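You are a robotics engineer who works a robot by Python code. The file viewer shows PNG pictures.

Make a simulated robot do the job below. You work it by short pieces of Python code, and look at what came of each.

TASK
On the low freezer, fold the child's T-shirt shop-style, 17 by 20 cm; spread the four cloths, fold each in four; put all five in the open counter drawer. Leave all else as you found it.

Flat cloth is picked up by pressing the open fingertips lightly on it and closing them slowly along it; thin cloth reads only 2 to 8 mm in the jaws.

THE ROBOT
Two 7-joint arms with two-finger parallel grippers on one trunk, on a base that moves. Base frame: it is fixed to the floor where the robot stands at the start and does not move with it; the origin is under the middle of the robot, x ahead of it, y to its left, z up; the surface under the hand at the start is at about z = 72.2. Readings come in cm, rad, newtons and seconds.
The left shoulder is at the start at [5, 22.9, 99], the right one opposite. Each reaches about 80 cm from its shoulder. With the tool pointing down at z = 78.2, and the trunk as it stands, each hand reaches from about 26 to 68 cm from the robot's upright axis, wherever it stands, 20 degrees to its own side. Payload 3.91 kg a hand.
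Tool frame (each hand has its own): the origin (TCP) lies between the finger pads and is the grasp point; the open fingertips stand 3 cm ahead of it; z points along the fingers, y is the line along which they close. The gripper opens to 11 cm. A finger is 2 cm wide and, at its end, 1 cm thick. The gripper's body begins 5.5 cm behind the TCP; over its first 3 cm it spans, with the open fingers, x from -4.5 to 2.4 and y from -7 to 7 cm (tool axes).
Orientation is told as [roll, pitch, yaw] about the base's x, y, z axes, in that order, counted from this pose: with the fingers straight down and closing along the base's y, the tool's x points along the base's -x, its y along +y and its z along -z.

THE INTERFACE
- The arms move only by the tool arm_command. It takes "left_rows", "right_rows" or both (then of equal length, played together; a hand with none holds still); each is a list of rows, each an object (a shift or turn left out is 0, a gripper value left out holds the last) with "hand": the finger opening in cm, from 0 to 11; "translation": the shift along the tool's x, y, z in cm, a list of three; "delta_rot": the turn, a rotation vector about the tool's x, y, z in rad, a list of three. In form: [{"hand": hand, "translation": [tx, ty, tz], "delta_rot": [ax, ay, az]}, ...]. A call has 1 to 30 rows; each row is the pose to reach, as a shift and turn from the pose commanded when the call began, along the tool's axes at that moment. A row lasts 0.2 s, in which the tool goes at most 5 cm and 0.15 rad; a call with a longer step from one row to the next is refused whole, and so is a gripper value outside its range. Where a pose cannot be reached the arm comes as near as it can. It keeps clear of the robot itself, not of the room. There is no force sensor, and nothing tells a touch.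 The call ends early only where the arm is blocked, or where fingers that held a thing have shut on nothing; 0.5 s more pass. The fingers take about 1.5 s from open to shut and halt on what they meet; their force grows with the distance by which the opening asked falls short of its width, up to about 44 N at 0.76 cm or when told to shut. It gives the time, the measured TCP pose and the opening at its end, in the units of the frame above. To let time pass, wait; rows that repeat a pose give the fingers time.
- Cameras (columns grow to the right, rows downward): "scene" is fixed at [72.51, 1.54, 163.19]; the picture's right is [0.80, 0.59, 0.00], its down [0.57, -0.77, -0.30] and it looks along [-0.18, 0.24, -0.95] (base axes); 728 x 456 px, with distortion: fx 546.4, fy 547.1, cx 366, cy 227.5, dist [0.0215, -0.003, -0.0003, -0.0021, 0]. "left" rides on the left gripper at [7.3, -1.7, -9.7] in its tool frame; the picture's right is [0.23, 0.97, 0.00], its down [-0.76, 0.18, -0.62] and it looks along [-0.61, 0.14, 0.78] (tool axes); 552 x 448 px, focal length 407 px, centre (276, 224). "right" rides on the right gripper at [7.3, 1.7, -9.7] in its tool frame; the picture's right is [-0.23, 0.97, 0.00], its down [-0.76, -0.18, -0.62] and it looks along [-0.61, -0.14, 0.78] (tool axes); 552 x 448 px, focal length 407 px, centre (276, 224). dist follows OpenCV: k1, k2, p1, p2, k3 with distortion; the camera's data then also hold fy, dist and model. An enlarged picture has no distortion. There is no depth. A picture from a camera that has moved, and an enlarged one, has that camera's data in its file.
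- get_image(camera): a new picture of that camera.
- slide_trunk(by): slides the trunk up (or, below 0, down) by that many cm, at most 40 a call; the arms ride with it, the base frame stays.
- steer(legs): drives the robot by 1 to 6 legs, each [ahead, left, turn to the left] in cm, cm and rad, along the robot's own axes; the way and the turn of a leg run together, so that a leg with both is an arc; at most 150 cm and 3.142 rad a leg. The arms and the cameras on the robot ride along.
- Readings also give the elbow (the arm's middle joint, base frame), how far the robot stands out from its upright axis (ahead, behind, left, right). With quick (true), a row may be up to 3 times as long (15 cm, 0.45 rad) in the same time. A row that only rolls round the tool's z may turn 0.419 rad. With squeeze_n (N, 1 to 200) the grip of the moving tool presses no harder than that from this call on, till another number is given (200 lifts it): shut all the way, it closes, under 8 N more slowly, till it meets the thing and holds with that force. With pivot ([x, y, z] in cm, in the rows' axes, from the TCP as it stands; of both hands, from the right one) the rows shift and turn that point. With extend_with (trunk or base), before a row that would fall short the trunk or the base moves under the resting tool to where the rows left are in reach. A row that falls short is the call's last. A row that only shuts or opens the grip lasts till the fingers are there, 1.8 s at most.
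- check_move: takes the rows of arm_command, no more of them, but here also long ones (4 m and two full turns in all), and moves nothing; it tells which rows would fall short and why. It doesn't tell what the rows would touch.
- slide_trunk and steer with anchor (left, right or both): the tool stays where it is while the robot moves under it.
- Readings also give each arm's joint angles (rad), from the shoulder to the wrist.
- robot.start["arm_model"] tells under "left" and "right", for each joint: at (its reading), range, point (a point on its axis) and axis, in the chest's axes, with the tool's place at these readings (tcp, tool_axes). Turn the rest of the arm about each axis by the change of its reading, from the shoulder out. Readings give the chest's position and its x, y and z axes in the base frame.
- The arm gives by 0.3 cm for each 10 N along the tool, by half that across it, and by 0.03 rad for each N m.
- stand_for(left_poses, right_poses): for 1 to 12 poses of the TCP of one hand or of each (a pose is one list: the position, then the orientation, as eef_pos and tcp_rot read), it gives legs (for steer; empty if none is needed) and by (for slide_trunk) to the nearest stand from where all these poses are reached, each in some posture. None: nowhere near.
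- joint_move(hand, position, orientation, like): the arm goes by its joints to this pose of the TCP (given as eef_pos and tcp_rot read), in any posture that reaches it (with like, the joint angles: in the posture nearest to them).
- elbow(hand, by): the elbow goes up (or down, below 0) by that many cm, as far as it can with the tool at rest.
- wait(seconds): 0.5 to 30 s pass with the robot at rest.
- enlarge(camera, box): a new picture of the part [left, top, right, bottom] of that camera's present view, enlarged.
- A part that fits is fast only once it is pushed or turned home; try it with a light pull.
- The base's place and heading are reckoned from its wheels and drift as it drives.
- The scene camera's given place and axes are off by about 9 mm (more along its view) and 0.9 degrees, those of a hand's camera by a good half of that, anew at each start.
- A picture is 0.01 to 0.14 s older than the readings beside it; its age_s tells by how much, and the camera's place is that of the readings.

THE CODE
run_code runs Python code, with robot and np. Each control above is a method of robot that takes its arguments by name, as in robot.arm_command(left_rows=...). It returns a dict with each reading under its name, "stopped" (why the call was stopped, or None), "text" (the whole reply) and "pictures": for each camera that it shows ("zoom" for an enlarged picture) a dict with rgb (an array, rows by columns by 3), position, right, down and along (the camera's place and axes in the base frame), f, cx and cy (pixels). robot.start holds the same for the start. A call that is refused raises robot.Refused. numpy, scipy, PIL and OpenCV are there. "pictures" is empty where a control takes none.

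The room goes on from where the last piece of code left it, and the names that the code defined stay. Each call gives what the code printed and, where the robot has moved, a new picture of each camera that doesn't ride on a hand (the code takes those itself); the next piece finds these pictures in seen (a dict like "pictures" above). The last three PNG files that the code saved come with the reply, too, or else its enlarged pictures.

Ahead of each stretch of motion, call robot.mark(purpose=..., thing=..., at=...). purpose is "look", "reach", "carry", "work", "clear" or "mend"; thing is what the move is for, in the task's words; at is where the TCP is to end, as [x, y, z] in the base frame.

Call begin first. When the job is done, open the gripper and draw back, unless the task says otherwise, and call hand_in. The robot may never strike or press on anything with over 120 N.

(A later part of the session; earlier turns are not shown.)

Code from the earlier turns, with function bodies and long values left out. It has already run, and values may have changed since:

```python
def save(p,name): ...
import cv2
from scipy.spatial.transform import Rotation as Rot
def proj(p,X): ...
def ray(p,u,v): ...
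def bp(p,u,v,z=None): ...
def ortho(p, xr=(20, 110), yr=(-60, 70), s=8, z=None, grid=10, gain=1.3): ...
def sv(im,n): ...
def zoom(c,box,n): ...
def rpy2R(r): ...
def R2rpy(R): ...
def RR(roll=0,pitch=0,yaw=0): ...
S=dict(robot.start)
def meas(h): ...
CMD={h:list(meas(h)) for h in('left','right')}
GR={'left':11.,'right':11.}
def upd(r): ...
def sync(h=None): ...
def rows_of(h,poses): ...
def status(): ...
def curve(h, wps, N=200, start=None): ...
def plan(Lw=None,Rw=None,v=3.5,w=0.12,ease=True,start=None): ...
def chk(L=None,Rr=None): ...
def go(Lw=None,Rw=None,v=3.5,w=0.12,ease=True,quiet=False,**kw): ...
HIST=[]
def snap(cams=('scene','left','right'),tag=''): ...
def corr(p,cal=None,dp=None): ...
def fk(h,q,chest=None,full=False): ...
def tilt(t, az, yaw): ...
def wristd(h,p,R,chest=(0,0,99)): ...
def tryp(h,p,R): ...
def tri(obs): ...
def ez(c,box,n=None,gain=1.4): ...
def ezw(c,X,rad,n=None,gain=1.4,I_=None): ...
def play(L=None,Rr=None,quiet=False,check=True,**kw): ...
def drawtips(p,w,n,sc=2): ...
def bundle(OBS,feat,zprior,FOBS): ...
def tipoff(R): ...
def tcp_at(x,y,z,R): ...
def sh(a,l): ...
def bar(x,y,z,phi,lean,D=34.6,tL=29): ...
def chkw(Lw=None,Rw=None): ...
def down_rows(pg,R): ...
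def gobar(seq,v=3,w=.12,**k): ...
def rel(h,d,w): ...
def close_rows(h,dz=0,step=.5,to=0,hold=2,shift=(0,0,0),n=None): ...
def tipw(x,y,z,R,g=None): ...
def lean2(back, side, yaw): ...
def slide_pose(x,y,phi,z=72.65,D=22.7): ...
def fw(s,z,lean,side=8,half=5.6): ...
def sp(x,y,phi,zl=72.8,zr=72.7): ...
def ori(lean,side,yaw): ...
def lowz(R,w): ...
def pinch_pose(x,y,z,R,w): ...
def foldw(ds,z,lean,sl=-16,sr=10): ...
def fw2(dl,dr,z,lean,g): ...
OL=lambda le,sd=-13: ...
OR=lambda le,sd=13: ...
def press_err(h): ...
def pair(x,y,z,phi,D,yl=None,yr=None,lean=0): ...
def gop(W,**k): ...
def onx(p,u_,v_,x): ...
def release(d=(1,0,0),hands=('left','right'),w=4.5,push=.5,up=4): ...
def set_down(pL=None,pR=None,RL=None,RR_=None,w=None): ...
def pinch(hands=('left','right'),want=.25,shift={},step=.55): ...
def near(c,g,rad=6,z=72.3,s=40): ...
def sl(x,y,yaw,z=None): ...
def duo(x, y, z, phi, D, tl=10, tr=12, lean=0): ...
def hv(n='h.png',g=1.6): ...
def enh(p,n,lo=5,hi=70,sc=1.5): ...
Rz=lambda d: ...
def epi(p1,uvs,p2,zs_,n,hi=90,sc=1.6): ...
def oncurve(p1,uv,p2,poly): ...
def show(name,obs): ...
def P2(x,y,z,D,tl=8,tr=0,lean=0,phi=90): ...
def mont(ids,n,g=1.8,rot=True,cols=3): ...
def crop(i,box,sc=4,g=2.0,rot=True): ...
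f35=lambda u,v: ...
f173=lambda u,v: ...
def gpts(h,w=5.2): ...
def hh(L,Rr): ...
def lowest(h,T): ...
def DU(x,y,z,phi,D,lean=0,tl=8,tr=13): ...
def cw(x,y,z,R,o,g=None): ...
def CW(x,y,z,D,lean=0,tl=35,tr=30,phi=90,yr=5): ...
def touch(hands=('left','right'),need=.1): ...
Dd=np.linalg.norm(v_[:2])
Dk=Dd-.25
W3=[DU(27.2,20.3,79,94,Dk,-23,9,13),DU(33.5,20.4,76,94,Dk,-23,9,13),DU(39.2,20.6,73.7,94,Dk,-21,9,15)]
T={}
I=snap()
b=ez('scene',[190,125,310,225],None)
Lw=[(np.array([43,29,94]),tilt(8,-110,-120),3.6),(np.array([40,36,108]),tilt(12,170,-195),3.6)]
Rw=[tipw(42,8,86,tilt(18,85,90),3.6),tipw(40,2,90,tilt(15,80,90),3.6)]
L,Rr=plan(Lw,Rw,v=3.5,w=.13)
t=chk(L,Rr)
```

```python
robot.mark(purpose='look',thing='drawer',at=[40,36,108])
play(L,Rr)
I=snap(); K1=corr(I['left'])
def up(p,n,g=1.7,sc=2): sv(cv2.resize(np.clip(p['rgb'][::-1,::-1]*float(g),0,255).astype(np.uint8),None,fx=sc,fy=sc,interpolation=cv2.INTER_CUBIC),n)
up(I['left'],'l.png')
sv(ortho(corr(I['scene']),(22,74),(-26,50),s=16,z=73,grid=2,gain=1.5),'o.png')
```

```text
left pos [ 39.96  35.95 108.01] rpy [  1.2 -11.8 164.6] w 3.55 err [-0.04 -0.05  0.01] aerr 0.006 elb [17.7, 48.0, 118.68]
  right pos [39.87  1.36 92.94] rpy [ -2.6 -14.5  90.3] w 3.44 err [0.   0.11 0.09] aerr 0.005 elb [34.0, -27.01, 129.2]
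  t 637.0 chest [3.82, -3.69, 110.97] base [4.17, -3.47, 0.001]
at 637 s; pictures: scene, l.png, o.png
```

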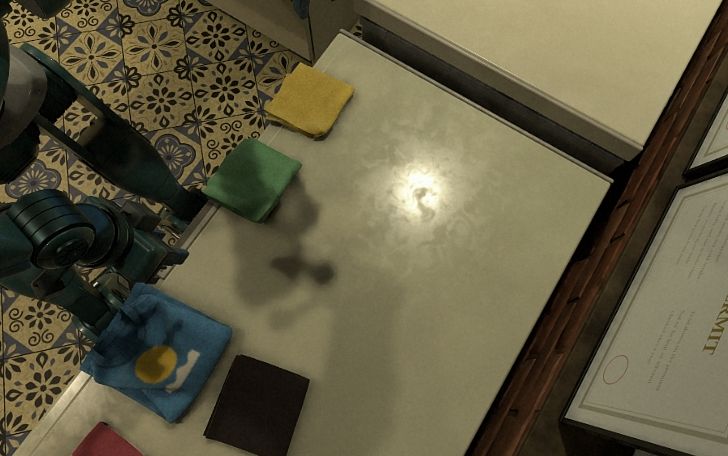

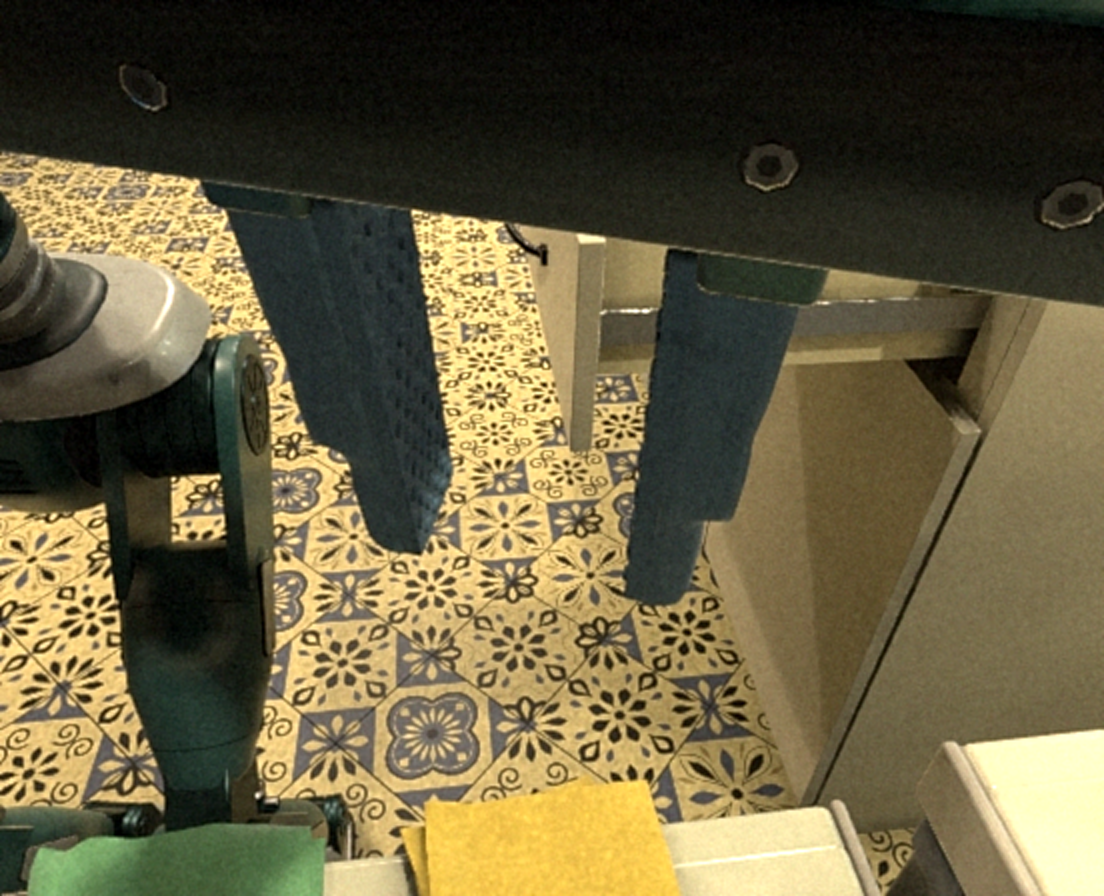

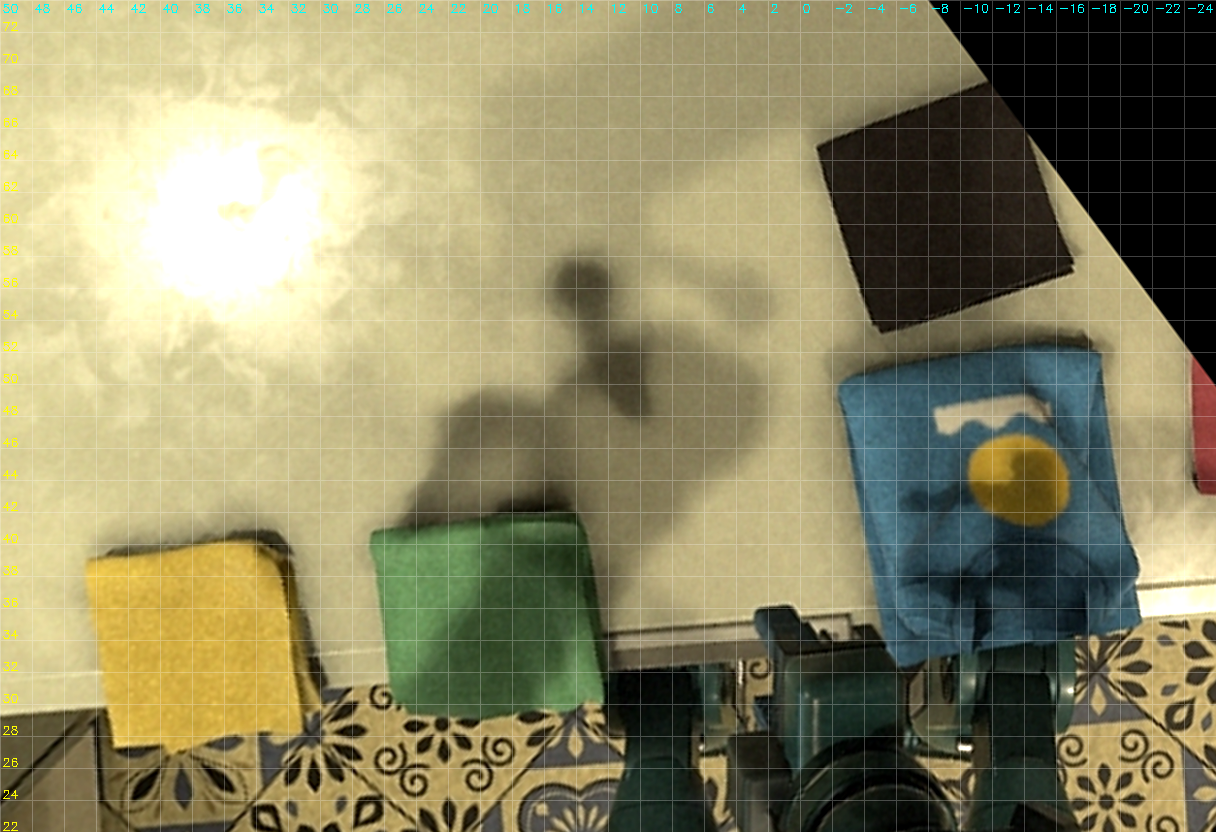

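```python
fu=lambda p,u,v,sc=2:(p,551.5-(u+.5)/sc+.0,447.5-(v+.5)/sc)
Xb,e=tri([fu(K1,570,450),f35(278,523),f173(768,362)]); print(Xb,e)
d=ray(*fu(K1,579,236)); t=(Xb[0]-K1['position'][0])/d[0]; print('front top',K1['position']+t*d)
print('door',tri([fu(K1,977,432),f35(536,352),f173(1068,118)]))
for P,tl in (((24,42,122),25),((20,45,125),20),((26,44,128),22)):
    print(P,chkw([(np.array(P,float),tilt(tl,160,-200))],None))
```

```text
[ 0.5009656  40.11797996 73.98008434] [0.08, 0.13, 0.19]
front top [ 0.5009656  40.07621517 92.26674036]
door (array([-2.04887749, 74.81255689, 72.98723463]), [0.35, 0.16, 0.38])
(24, 42, 122) left hand would fall short: row 1 (row 1: joint 3, 6 at its end (1 is at the shoulder); short by 16.9 cm and 0.175 rad; another posture of the arm reaches the last pose; with extend_with the robot looks for a place from which the rows are in reach)
(20, 45, 125) left hand would fall short: row 1 (row 1: joint 3, 6 at its end (1 is at the shoulder); short by 22.4 cm and 0.122 rad; another posture of the arm reaches the last pose; with extend_with the robot looks for a place from which the rows are in reach)
(26, 44, 128) left hand would fall short: row 1 (row 1: joint 3, 6, 7 at its end (1 is at the shoulder); short by 19.9 cm and 0.157 rad; another posture of the arm reaches the last pose; with extend_with the robot looks for a place from which the rows are in reach)
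at 637 s; pictures: scene
```

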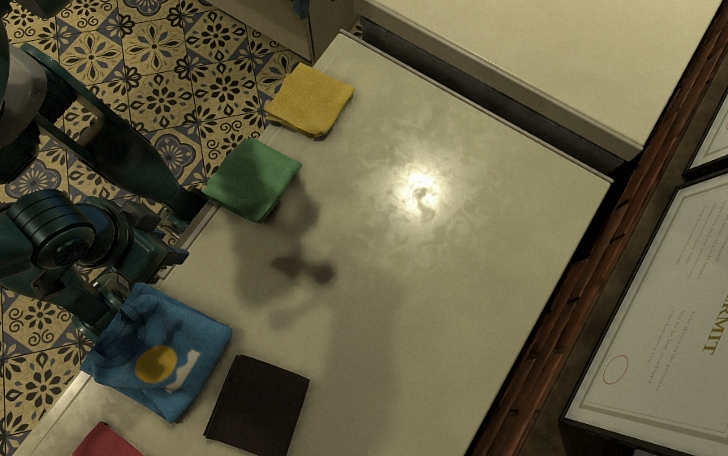

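```python
for P,tl,yw in (((30,48,114),0,-190),((28,50,112),0,-185),((32,48,116),0,-190),((30,50,112),5,-185),((25,52,110),0,-180),((34,45,116),3,-190)):
    print(P,tl,yw,chkw([(np.array(P,float),tilt(tl,160,yw))],None)[:120])
```

```text
(30, 48, 114) 0 -190 left hand would fall short: row 1 (row 1: joint 1, 3, 6 at its end (1 is at the shoulder); short by 10.8 cm and 0.14 rad
(28, 50, 112) 0 -185 left hand would fall short: row 1 (row 1: joint 1, 3, 6 at its end (1 is at the shoulder); short by 13.0 cm and 0.192 ra
(32, 48, 116) 0 -190 left hand would fall short: row 1 (row 1: joint 1, 3, 6, 7 at its end (1 is at the shoulder); short by 10.0 cm and 0.122
(30, 50, 112) 5 -185 left hand would fall short: row 1 (row 1: joint 1, 3, 6 at its end (1 is at the shoulder); short by 11.7 cm and 0.14 rad
(25, 52, 110) 0 -180 left hand would fall short: row 1 (row 1: joint 1, 3, 6 at its end (1 is at the shoulder); short by 16.3 cm and 0.262 ra
(34, 45, 116) 3 -190 left hand would fall short: row 1 (row 1: joint 1, 3, 6, 7 at its end (1 is at the shoulder); short by 6.8 cm and 0.087
at 637 s; pictures: scene
```

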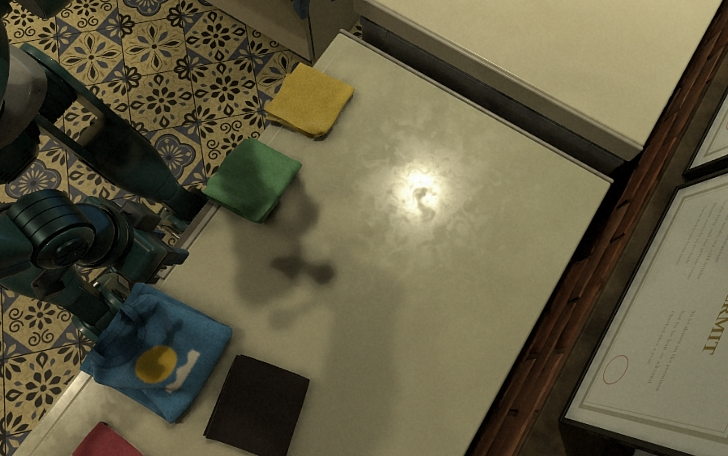

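```python
def LE(x,y,z,h,lean,phi=94.3,tl=0,g=None):
    # fingertip pose for one hand at the lid's edge, camera outward, fingers leaning toward the lid
    u_=np.array([np.cos(np.radians(phi)),np.sin(np.radians(phi)),0]); Q=Rot.from_rotvec(-np.radians(lean)*u_).as_matrix()
    return tipw(x,y,z,Q@(tilt(tl,phi+180,phi-180) if h=='left' else tilt(tl,phi,phi)),g)
def pose6(w): return [float(v) for v in w[0]]+[float(v) for v in R2rpy(w[1])]
r=robot.stand_for(left_poses=[pose6(LE(29.7,38,72.4,'left',56))],right_poses=[pose6(LE(31.1,19.5,72.4,'right',56))]); print(r['text'])
```

```text
legs: [[-7.5, 7.5, 0.0]]
by: 0.0
at 637 s; pictures: scene
```

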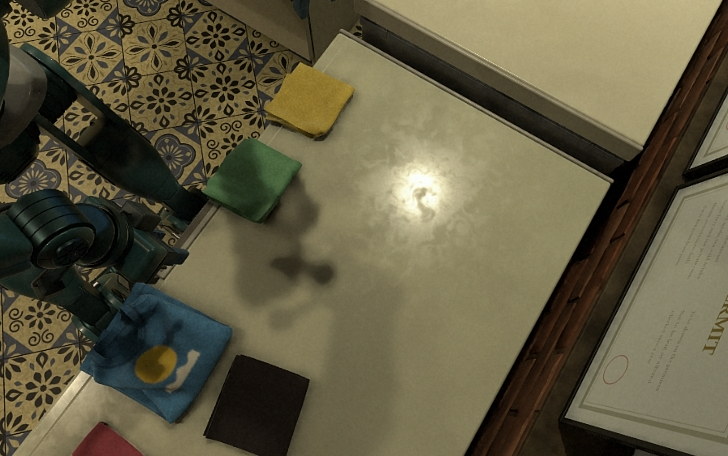

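```python
def leg_to(x,y,hd,frm=None):
    x0,y0,h0=S['robot x, y, heading'] if frm is None else frm
    th=np.radians(hd)-h0; d=np.array([x-x0,y-y0]); a=-(h0+th/2)
    v=np.array([[np.cos(a),-np.sin(a)],[np.sin(a),np.cos(a)]])@d*(1 if abs(th)<1e-4 else (th/2)/np.sin(th/2))
    return [float(v[0]),float(v[1]),float(th)]
def drive(legs):
    r=robot.steer(legs=legs); upd(r); sync(); print(r['stopped'],r['text'].split('chest axes')[-1].split('\n',1)[-1][:400]); status(); return r
robot.mark(purpose='reach',thing='yellow cloth',at=[27.3,37.8,74.1])
r=robot.slide_trunk(by=8); upd(r); sync(); print(r['stopped'])
drive([leg_to(-9,4,20)])
I=snap(); K2=corr(I['left']); up(I['left'],'l.png')
```

```text
None
None : [[0.9401, 0.341, 0.0001], [-0.341, 0.9401, -0.0002], [-0.0002, 0.0002, 1.0]]
  left pos [ 10.94  53.4  116.03] rpy [   1.2  -11.8 -175.3] w 3.55 err [0. 0. 0.] aerr 0.000 elb [-14.09, 57.0, 126.71]
  right pos [ 22.61  20.81 100.97] rpy [ -2.6 -14.5 110.2] w 3.44 err [0. 0. 0.] aerr 0.000 elb [26.61, -7.89, 137.29]
  t 640.4 chest [-9.52, 3.75, 118.85] base [-9.77, 3.71, 0.35]
at 640 s; pictures: scene, l.png
```

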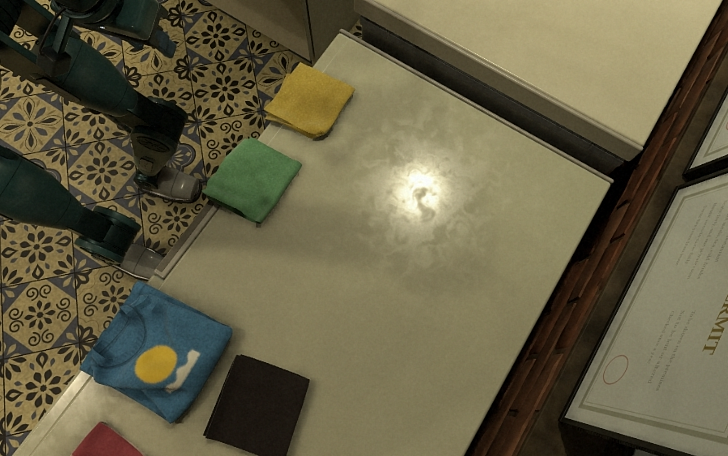

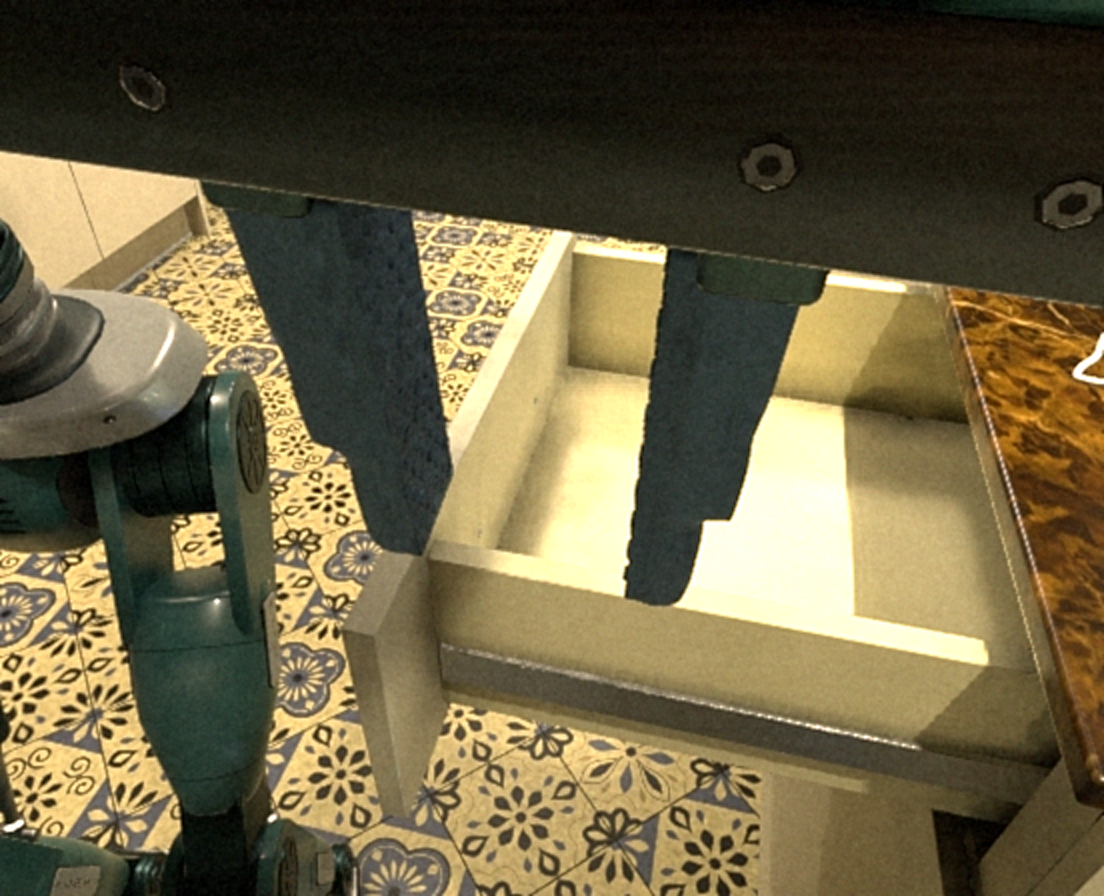

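```python
B=lambda u,v,z,p=None: bp(*fu(p or K2,u,v),z)
print('front panel right outer top',B(343,625,92.3),'inner top',B(372,634,92.3), tri([fu(K2,343,625),fu(K1,579,236)]),tri([fu(K2,372,634),fu(K1,605,240)]))
print('bottom',tri([fu(K2,384,816),fu(K1,570,450)]))
Fi=B(372,634,92.3); far=B(574,236,92.3); print('inner top far',far,np.degrees(np.arctan2(*(far-Fi)[[1,0]])))
ex=(far-Fi); ex[2]=0; ex/=np.linalg.norm(ex); ny=np.array([ex[1],-ex[0],0]); ny*=np.sign(ny[1]); print(ex,ny)
def onplane(u,v,P0,n,p=None):
    p=p or K2; d=ray(*fu(p,u,v)); return p['position']+d*((P0-p['position'])@n)/(d@n)
for nm,uv in dict(Rout=(428,558),Rin=(433,541),Lin=(573,251),Lout=(575,241),Lfloor=(567,366),Rbot=(444,694)).items():
    X=onplane(*uv,Fi,ny); print(nm,np.round(X,1),round((X-Fi)@ex,1))
zs=onplane(428,558,Fi,ny)[2]
print('right side',B(988,665,zs),B(984,641,zs),'left side',B(905,292,zs))
zf=onplane(567,366,Fi,ny)[2]; print('floor line',B(845,406,zf),B(965,421,zf),B(497,545,zf))
for z in (94,96,98,100): print('counter',z,np.round(B(948,292,z),1),np.round(B(1098,780,z),1))
a=ez('left',[0,30,120,320],None); up(a,'l.png',1.5,2)
```

```text
front panel right outer top [ 0.07932886 40.43413319 92.3       ] inner top [ 0.10797637 41.9702977  92.3       ] (array([-0.21910598, 40.17634458, 91.88630732]), [0.05, 0.05]) (array([-0.18393943, 41.80554718, 91.73232837]), [0.1, 0.1])
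bottom (array([ 0.23552509, 40.34147886, 73.64484957]), [0.14, 0.14])
inner top far [-43.4920607  38.9839547  92.3      ] -176.0817000036621
[-0.9976625  -0.06833394  0.        ] [-0.06833394  0.9976625   0.        ]
Rout [-6.9 41.5 90.1] 7.0
Rin [-7.8 41.4 90.5] 7.9
Lin [-43.3  39.   90.9] 43.6
Lout [-44.   38.9  91.6] 44.2
Lfloor [-42.9  39.   79. ] 43.1
Rbot [-7.1 41.5 76.6] 7.2
right side [-9.39604125 70.59865847 90.06695681] [-10.89519986  70.53310247  90.06695681] left side [-47.64453976  67.19801514  90.06695681]
floor line [-45.35274082  65.08387266  79.01811342] [-46.68665478  75.57394945  79.01811342] [-18.63776948  40.91474473  79.01811342]
counter 94 [-40.9  69.1  94. ] [-1.6 72.6 94. ]
counter 96 [-36.8  68.2  96. ] [-0.1 71.5 96. ]
counter 98 [-32.7  67.4  98. ] [ 1.3 70.4 98. ]
counter 100 [-28.6  66.5 100. ] [  2.8  69.4 100. ]
at 640 s; pictures: l.png
```

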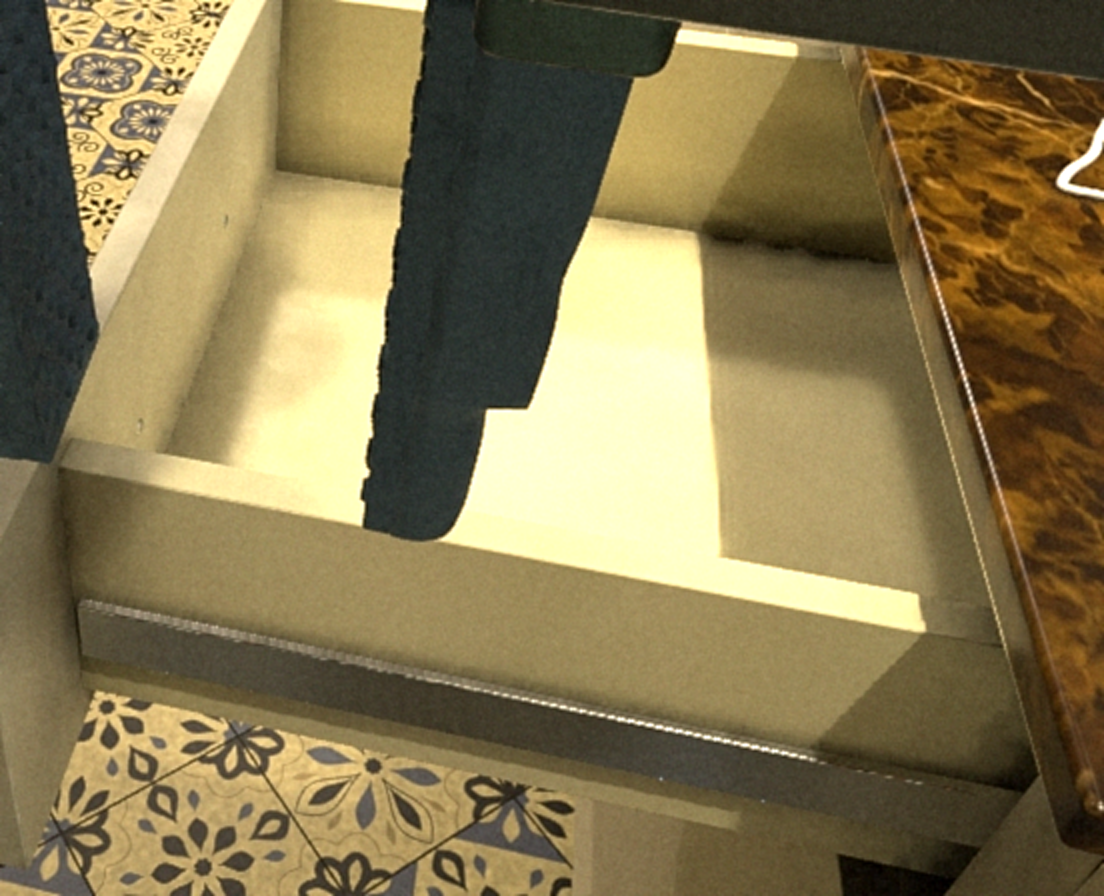

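```python
i_=[i for i,p in enumerate(HIST) if p['cam']=='right' and abs(p['tcp'][0][0]-44.29)<.05 and abs(p['tcp'][0][2]-87.35)<.05][0]
p=corr(HIST[i_]); pl,Rl=HIST[i_-1]['tcp']; print(i_,pl)
im=cv2.resize(np.clip(p['rgb']*2.0,0,255).astype(np.uint8),None,fx=4,fy=4,interpolation=cv2.INTER_CUBIC)
for q in proj(p,gpts('left',6.5)@Rl.T+pl): cv2.circle(im,(int((q[0]+.5)*4),int((q[1]+.5)*4)),3,(255,0,0),-1)
sv(im[500:1200,1400:2208][::-1,::-1].copy(),'g.png')
PH=94.3; eu=np.array([np.cos(np.radians(PH)),np.sin(np.radians(PH)),0]); en=np.array([eu[1],-eu[0],0])
def RE(lean,tl,cam,phi=PH):
    # closing axis in the vertical plane across phi; lean toward the right of phi; tl: wrist toward +phi; cam 'L' or 'R'
    u_=np.array([np.cos(np.radians(phi)),np.sin(np.radians(phi)),0]); Q=Rot.from_rotvec(-np.radians(lean)*u_).as_matrix()
    return Q@tilt(tl,phi+180,phi-180 if cam=='L' else phi)
Lw=[(np.array([17,48,105]),tilt(8,-100,-135),5),tipw(26,40,90,RE(25,14,'L'),6),tipw(28,37.6,81,RE(50,20,'L'),6)]
Rw=[(np.array([24,16,98]),tilt(5,60,170),5),tipw(27,17,89,RE(15,0,'L',PH-40),6),tipw(29.3,19,81,RE(50,0,'L'),6)]
L,Rr=plan(Lw,Rw,v=3.3,w=.135); print(len(L),hh(L,Rr),chk(L,Rr))
```

```text
339 [38.81 19.01 75.79]
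25 [26.5 25.5 24.4 23.5 22.4 20.9 19.6 18.6 17.9 17.6 16.7 15.3 14.3 13.8 13.6 12.5 11.2 10.2  9.4  8.6  8.1  7.8  7.8  8.   8.1] every row is in reach
at 640 s; pictures: scene, g.png
```

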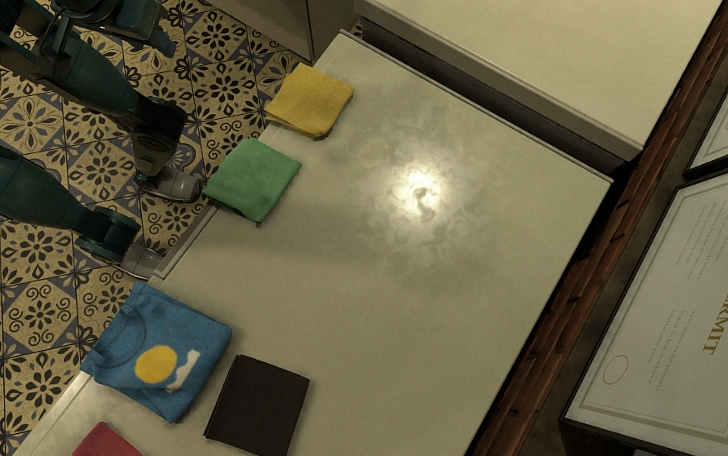

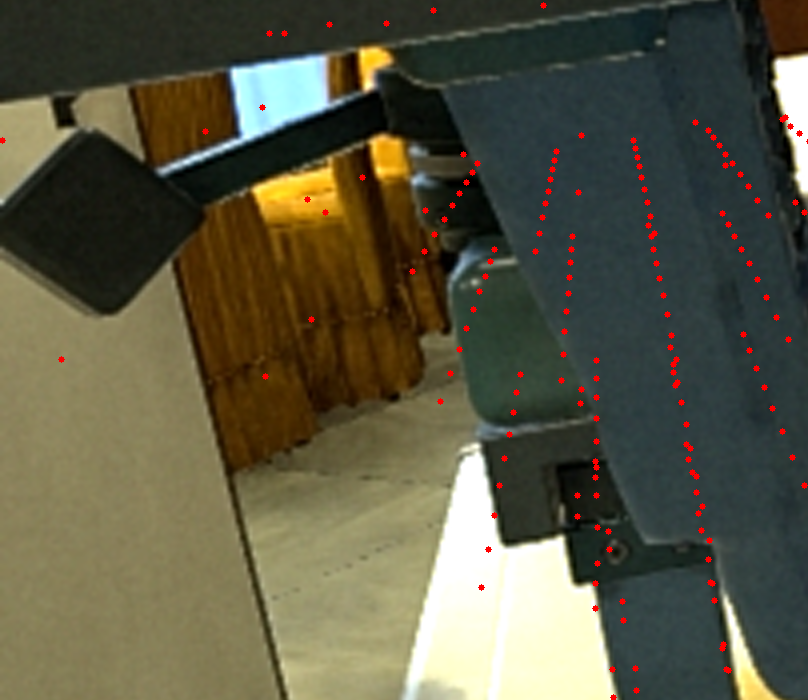

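```python
import inspect
status()
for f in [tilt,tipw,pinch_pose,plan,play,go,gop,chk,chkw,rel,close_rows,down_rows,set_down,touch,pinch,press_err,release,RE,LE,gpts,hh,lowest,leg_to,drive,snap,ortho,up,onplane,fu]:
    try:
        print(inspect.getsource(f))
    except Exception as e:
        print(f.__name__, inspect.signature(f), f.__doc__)
```

```text
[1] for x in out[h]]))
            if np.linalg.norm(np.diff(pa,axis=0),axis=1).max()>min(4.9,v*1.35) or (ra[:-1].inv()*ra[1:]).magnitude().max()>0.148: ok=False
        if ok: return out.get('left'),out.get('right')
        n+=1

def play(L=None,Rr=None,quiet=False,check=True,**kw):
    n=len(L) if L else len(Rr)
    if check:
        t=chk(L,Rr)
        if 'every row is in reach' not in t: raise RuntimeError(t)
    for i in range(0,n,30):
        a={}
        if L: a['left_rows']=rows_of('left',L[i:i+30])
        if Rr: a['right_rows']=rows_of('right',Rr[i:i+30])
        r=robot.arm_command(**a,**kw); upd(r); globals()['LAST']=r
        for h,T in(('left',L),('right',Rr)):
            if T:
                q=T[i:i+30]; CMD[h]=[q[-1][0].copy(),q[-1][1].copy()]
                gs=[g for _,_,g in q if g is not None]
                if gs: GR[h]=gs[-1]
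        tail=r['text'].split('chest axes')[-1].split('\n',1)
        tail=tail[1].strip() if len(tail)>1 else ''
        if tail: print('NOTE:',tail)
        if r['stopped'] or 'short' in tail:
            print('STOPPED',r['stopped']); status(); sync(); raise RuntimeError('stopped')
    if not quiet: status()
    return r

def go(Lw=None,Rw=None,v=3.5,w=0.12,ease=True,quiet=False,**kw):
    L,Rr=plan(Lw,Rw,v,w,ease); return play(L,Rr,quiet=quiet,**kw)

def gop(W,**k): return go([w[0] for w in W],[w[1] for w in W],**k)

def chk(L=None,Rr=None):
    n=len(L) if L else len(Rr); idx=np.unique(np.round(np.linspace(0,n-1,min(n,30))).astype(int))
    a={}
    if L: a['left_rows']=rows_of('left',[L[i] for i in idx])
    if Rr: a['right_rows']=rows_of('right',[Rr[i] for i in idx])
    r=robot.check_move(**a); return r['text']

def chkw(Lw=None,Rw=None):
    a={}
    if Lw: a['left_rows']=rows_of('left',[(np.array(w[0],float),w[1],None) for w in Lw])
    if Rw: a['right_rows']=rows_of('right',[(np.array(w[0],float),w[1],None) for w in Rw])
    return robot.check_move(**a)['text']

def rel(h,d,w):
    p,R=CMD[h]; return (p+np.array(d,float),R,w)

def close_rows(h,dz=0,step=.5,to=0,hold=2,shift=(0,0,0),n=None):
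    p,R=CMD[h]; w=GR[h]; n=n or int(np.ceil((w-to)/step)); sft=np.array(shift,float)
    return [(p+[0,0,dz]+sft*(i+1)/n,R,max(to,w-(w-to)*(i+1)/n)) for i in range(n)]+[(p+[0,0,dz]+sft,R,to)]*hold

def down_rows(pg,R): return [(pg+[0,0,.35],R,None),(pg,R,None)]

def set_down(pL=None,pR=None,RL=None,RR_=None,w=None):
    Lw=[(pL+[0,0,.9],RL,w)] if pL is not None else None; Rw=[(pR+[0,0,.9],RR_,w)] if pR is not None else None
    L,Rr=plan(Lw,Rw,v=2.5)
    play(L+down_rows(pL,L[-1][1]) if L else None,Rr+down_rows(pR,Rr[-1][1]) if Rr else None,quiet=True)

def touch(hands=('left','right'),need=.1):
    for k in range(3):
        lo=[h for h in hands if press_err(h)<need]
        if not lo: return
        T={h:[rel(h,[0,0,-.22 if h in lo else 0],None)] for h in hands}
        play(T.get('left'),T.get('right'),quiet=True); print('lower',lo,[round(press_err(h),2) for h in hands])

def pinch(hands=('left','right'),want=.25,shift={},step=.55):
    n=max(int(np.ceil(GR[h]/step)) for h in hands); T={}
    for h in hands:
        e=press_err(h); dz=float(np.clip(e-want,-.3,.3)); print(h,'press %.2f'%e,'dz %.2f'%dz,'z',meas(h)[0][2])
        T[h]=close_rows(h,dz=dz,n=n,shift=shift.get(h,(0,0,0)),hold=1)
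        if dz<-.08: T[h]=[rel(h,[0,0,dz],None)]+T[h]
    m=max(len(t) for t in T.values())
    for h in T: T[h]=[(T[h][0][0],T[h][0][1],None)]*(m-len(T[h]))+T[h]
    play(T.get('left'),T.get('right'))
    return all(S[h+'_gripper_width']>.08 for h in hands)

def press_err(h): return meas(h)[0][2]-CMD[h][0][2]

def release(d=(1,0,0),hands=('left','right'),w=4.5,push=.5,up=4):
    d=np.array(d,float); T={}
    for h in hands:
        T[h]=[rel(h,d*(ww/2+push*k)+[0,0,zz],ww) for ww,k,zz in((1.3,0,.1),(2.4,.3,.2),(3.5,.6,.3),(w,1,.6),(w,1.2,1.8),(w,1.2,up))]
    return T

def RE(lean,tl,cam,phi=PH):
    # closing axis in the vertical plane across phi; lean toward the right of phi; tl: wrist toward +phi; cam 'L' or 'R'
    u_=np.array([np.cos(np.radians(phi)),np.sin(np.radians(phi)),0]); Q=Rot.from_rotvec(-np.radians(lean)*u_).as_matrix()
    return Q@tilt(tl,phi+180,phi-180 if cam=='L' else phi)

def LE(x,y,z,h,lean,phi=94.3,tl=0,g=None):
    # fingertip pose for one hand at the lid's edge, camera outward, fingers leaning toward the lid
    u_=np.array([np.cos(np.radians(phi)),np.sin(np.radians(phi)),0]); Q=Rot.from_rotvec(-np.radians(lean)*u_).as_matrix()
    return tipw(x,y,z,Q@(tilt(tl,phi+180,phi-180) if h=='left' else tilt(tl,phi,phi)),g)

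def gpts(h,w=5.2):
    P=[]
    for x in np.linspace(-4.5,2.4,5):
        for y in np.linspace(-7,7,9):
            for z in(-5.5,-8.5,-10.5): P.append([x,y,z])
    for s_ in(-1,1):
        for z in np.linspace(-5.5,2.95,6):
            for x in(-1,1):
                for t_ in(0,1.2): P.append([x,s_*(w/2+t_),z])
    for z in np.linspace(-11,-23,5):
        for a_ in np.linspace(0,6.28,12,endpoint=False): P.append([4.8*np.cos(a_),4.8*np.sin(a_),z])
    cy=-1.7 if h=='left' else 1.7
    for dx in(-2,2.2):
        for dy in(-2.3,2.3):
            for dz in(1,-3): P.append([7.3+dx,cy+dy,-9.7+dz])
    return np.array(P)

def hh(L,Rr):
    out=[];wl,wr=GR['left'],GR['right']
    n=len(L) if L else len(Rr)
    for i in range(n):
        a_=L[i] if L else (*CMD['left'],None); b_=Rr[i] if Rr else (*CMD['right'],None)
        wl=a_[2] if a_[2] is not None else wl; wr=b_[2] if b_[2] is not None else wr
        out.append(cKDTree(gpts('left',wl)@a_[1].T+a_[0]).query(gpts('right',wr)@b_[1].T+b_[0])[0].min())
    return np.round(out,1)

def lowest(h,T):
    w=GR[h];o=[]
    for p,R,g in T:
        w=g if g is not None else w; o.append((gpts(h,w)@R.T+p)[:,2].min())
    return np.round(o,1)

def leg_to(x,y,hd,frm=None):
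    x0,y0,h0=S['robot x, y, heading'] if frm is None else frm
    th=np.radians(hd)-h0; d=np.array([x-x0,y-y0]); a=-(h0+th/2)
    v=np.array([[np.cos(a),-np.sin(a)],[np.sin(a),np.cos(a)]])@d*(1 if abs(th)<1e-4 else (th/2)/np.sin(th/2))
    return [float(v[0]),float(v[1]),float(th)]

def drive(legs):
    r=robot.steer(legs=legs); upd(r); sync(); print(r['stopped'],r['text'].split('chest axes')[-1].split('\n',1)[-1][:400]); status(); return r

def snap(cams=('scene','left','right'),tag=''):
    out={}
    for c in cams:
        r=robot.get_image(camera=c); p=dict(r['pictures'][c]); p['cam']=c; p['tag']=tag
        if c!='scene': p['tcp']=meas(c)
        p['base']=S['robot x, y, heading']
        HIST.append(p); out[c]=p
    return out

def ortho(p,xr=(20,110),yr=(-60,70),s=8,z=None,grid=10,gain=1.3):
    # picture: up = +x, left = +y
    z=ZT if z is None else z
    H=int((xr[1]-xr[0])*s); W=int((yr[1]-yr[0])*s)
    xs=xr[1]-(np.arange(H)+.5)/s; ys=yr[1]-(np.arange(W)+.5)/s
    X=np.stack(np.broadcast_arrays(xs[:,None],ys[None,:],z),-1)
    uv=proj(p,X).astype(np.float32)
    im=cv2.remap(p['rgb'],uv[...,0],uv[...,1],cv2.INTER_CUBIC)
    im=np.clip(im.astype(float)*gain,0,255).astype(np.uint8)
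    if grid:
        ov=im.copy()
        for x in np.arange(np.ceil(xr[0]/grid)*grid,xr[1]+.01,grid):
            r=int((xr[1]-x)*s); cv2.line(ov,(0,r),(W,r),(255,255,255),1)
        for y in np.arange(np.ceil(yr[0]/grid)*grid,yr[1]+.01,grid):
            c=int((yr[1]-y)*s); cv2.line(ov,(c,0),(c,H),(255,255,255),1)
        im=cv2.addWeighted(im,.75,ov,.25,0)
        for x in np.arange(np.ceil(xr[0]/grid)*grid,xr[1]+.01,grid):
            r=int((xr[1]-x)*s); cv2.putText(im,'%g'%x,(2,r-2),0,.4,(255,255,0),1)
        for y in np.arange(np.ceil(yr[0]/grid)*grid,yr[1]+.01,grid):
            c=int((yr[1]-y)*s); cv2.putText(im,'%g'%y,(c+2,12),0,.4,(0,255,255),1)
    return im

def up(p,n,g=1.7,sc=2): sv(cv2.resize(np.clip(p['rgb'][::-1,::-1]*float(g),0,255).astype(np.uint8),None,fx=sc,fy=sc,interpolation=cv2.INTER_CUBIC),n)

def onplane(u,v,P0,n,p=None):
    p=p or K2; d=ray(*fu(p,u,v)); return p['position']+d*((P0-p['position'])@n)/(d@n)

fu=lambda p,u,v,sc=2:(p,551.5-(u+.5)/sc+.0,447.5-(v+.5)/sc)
at 640 s; pictures: none, as the robot has not moved
```

```python
status()
print(S.keys())
I=snap()
sv(I['scene']['rgb'],'a.png') if False else None
```

```text
left pos [ 10.94  53.4  116.03] rpy [   1.2  -11.8 -175.3] w 3.55 err [0. 0. 0.] aerr 0.000 elb [-14.09, 57.0, 126.71]
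  right pos [ 22.61  20.81 100.97] rpy [ -2.6 -14.5 110.2] w 3.44 err [0. 0. 0.] aerr 0.000 elb [26.61, -7.89, 137.29]
  t 640.4 chest [-9.52, 3.75, 118.85] base [-9.77, 3.71, 0.35]
dict_keys(['stopped', 'text', 'time', 'left_eef_pos', 'left_tcp_rot', 'left_gripper_width', 'left_joint angles', 'left_elbow', 'right_eef_pos', 'right_tcp_rot', 'right_gripper_width', 'right_joint angles', 'right_elbow', 'trunk travel left (down, up)', 'robot x, y, heading', 'stands out', 'chest position', 'chest axes', 'pictures', 'arm_model', "left joints allow a turn about the tool's z of", "right joints allow a turn about the tool's z of", 'stopped in leg 1', 'right hand out of reach, approached as far as the arm can'])
at 640 s; pictures: none, as the robot has not moved
```

```python
sv(cv2.resize(np.clip(I['scene']['rgb']*1.3,0,255).astype(np.uint8),None,fx=2,fy=2,interpolation=cv2.INTER_CUBIC),'a.png')
sv(ortho(I['scene'],xr=(20,80),yr=(-50,60),s=12,z=73),'b.png')
up(I['right'],'c.png')
print(S['stands out'],S['trunk travel left (down, up)'])
```

```text
[48.0, 30.0, 58.0, 30.0] [-40.9, 9.4]
at 640 s; pictures: a.png, b.png, c.png
```

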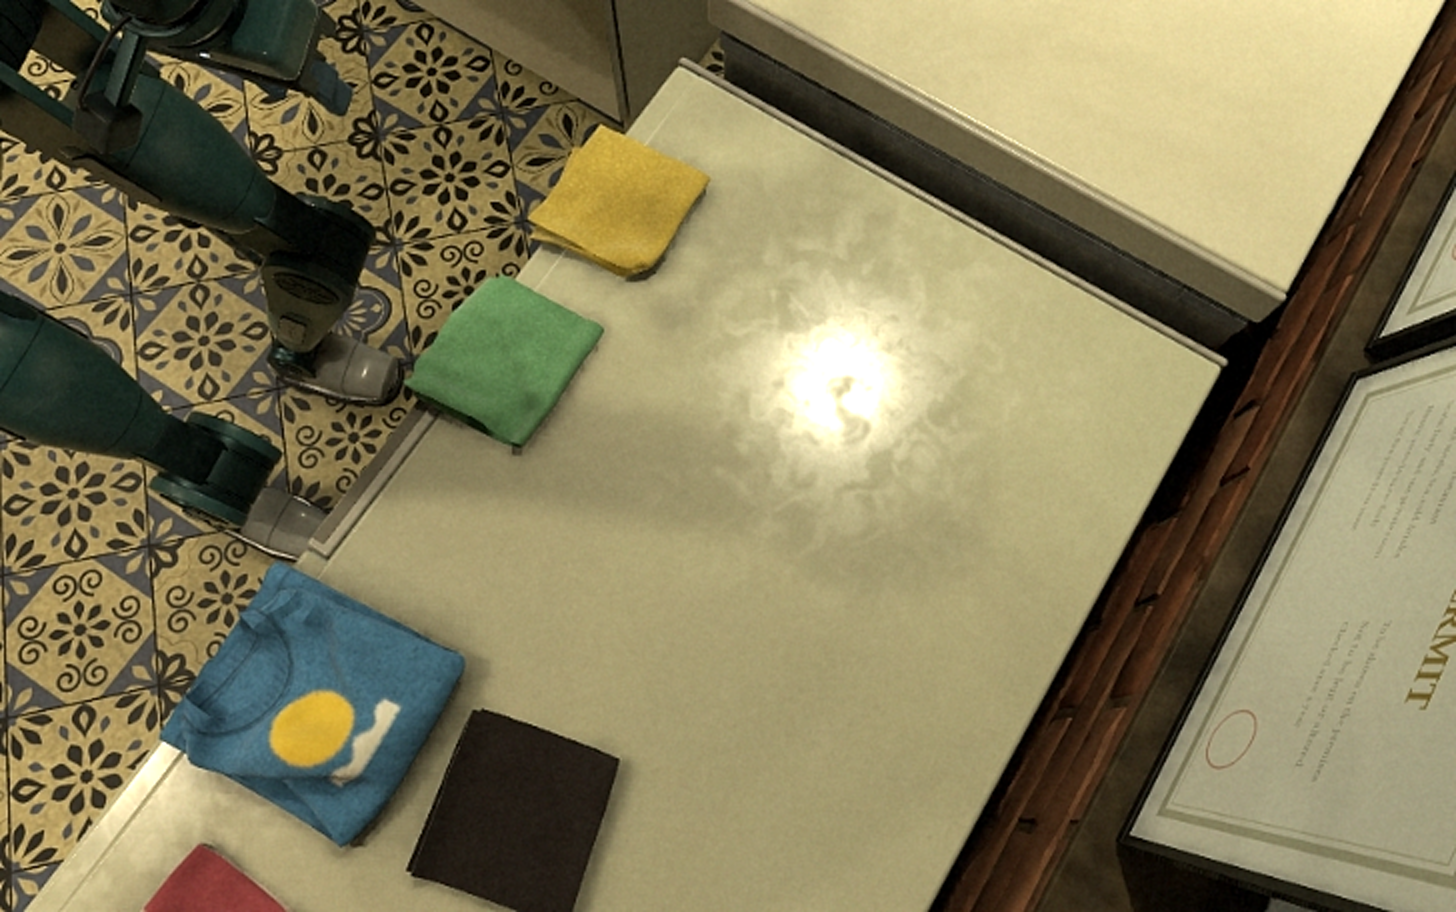

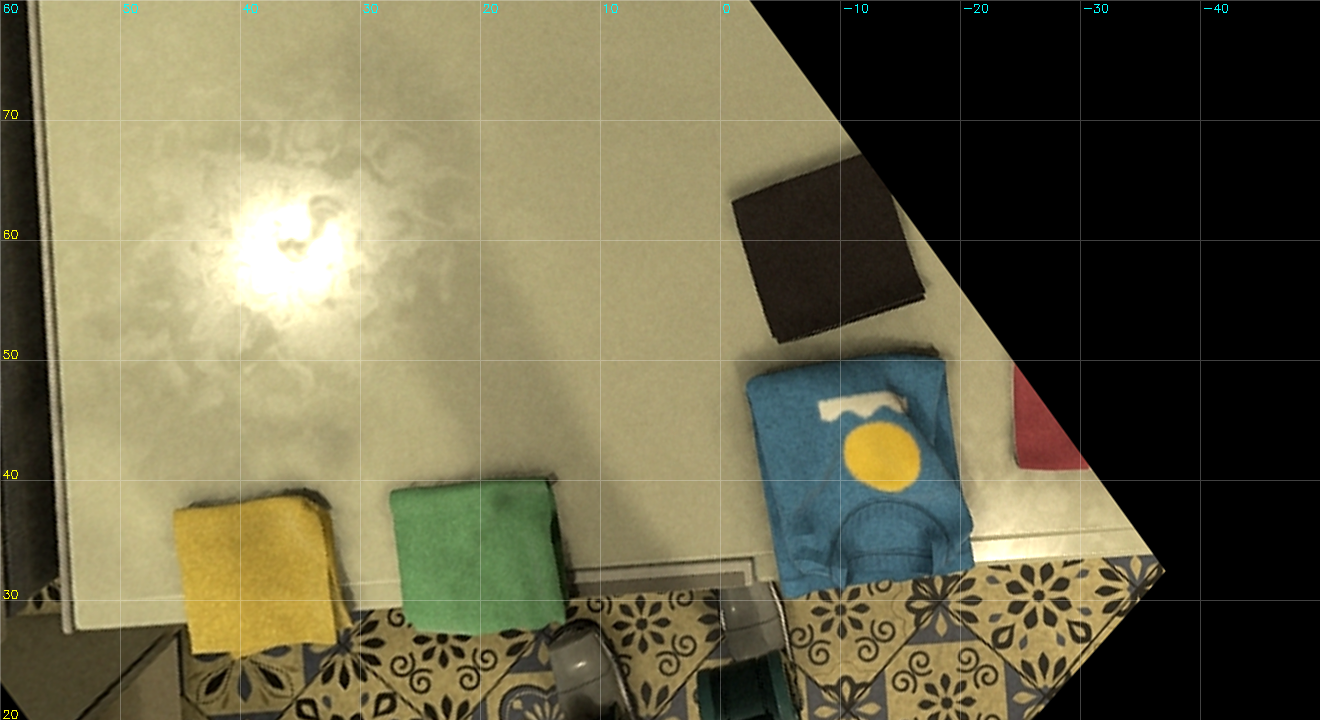

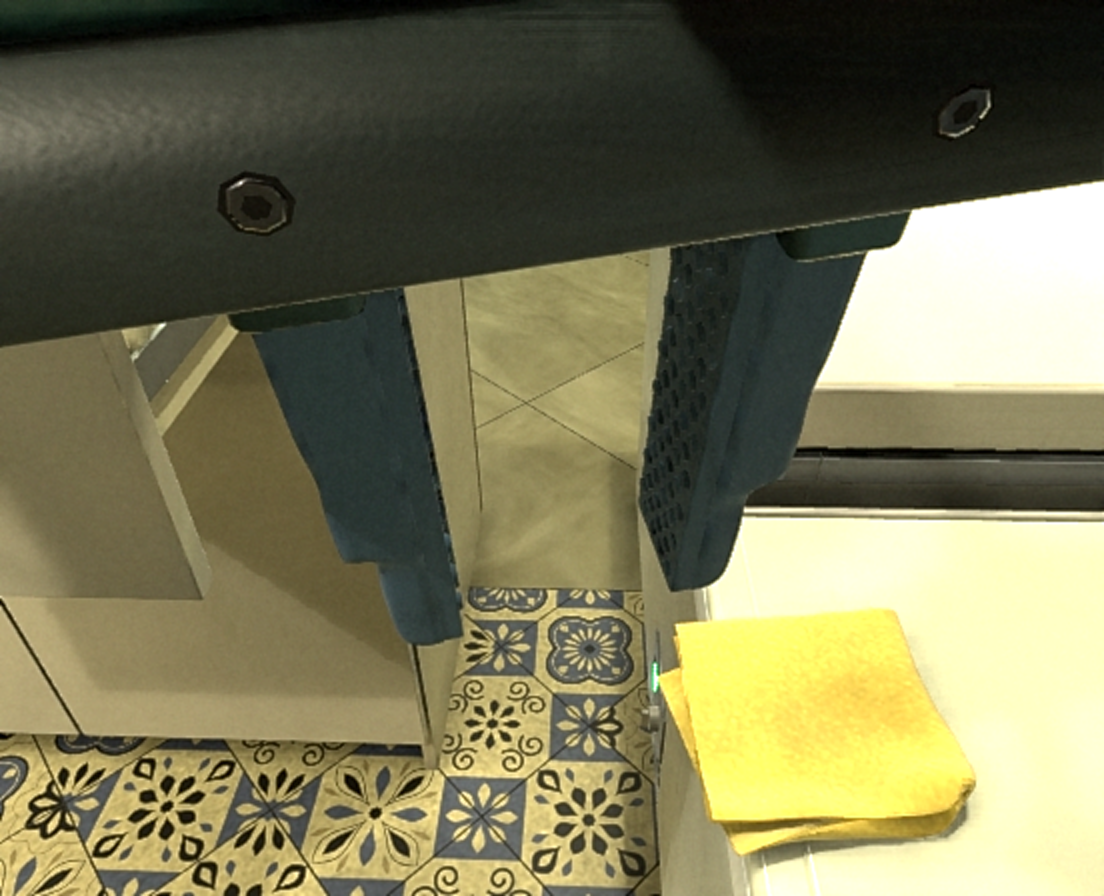

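```python
Lw=[(np.array([17,48,105]),tilt(8,-100,-135),5),tipw(26,40,90,RE(25,14,'L'),6),tipw(28,37.6,81,RE(50,20,'L'),6)]
Rw=[(np.array([24,16,98]),tilt(5,60,170),5),tipw(27,17,89,RE(15,0,'L',PH-40),6),tipw(29.3,19,81,RE(50,0,'L'),6)]
L,Rr=plan(Lw,Rw)
print(len(L),hh(L,Rr),lowest('left',L),lowest('right',Rr))
print(chk(L,Rr))
# left gripper points vs the drawer's front-panel corner and the right side rim
w=GR['left']
for i,(p,R,g) in enumerate(L):
    w=g if g is not None else w
    P=gpts('left',w)@R.T+p
    wr=p-19*R[:,2]
    d=np.linalg.norm(P-np.array([0.2,41.9,91.8]),axis=1).min()
    if i%3==0 or i==len(L)-1: print(i,np.round(p,1),np.round(wr,1),round(d,1))
```

```text
28 [26.5 25.7 24.7 23.8 23.  21.8 20.5 19.4 18.5 18.  17.6 17.  15.8 14.7 14.  13.8 13.5 12.5 11.2 10.3  9.7  8.9  8.3  8.   7.8  7.8  8.   8.1] [112.5 111.4 110.1 108.9 107.7 106.4 105.2 103.9 102.6 101.3  99.9  98.5  97.1  95.7  94.3  92.9  91.5  90.1  88.7  87.4  86.   84.6  83.2  81.8  80.5  79.2
  78.   77.6] [97.7 97.4 97.1 96.8 96.5 96.1 95.8 95.4 95.  94.6 94.3 93.9 93.3 92.5 91.8 91.  90.1 89.3 88.4 87.4 86.2 85.  83.7 82.3 80.9 79.5 78.2 77.8]
every row is in reach
0 [ 11.1  53.2 115.6] [ 14.9  54.  134.2] 24.7
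3 [ 13.   51.6 112.1] [ 15.8  53.3 130.8] 22.5
6 [ 15.   49.8 108.4] [ 16.7  52.1 127.2] 20.6
9 [ 17.2  47.8 104.7] [ 17.4  50.6 123.5] 18.3
12 [ 19.9  45.4 100.9] [ 17.6  49.3 119.4] 17.6
15 [22.7 42.9 97.1] [ 17.7  47.2 114.9] 16.0
18 [24.6 40.9 93.3] [ 16.9  45.  110.2] 15.8
21 [25.3 39.7 89.5] [ 15.   44.1 104.8] 13.7
24 [25.7 38.8 85.6] [13.1 43.8 98.9] 9.8
27 [25.8 38.4 82.8] [11.7 43.9 94.3] 5.9
at 640 s; pictures: scene
```

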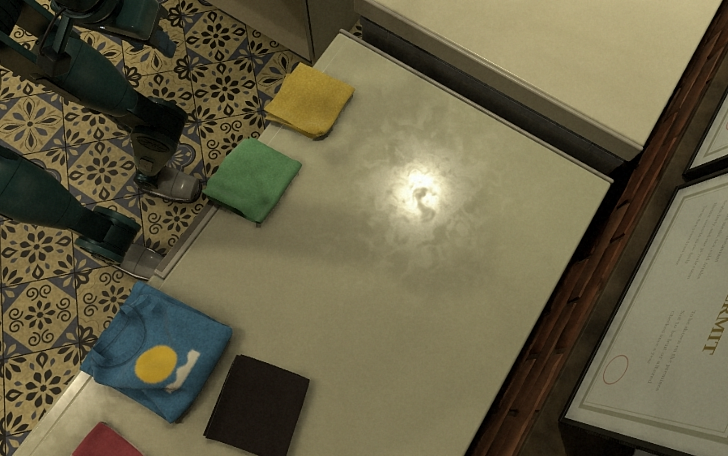

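```python
robot.mark(purpose='reach',thing='folded yellow and green cloths',at=[29.7,37.5,72.2])
Lw=[(np.array([17,48,105]),tilt(8,-100,-135),5),tipw(26,40,90,RE(25,14,'L'),6),tipw(28,37.6,81,RE(46,20,'L'),6)]
Rw=[(np.array([24,16,98]),tilt(5,60,170),5),tipw(27,17,89,RE(15,0,'L',PH-40),6),tipw(29.3,19,81,RE(46,0,'L'),6)]
L,Rr=plan(Lw,Rw); print(hh(L,Rr).min())
play(L,Rr)
I=snap()
up(I['left'],'a.png',g=1.3); up(I['right'],'b.png',g=1.3)
print(S['left_joint angles'],S['right_joint angles'])
```

```text
7.9
  left pos [25.98 38.46 82.91] rpy [  47.9  -13.6 -100.1] w 6.05 err [ 0.04  0.   -0.02] aerr 0.006 elb [-9.19, 56.88, 111.29]
  right pos [27.15 18.85 83.06] rpy [ 46.    0.2 -85.8] w 6.05 err [-0.03  0.01  0.01] aerr 0.003 elb [28.3, 1.9, 117.1]
  t 646.7 chest [-9.54, 3.75, 118.86] base [-9.81, 3.72, 0.351]
[1.086, 1.114, -1.803, 1.911, 0.363, -0.253, -0.398] [1.559, -0.223, -2.347, 1.756, -2.318, 1.456, 1.016]
at 647 s; pictures: scene, a.png, b.png
```

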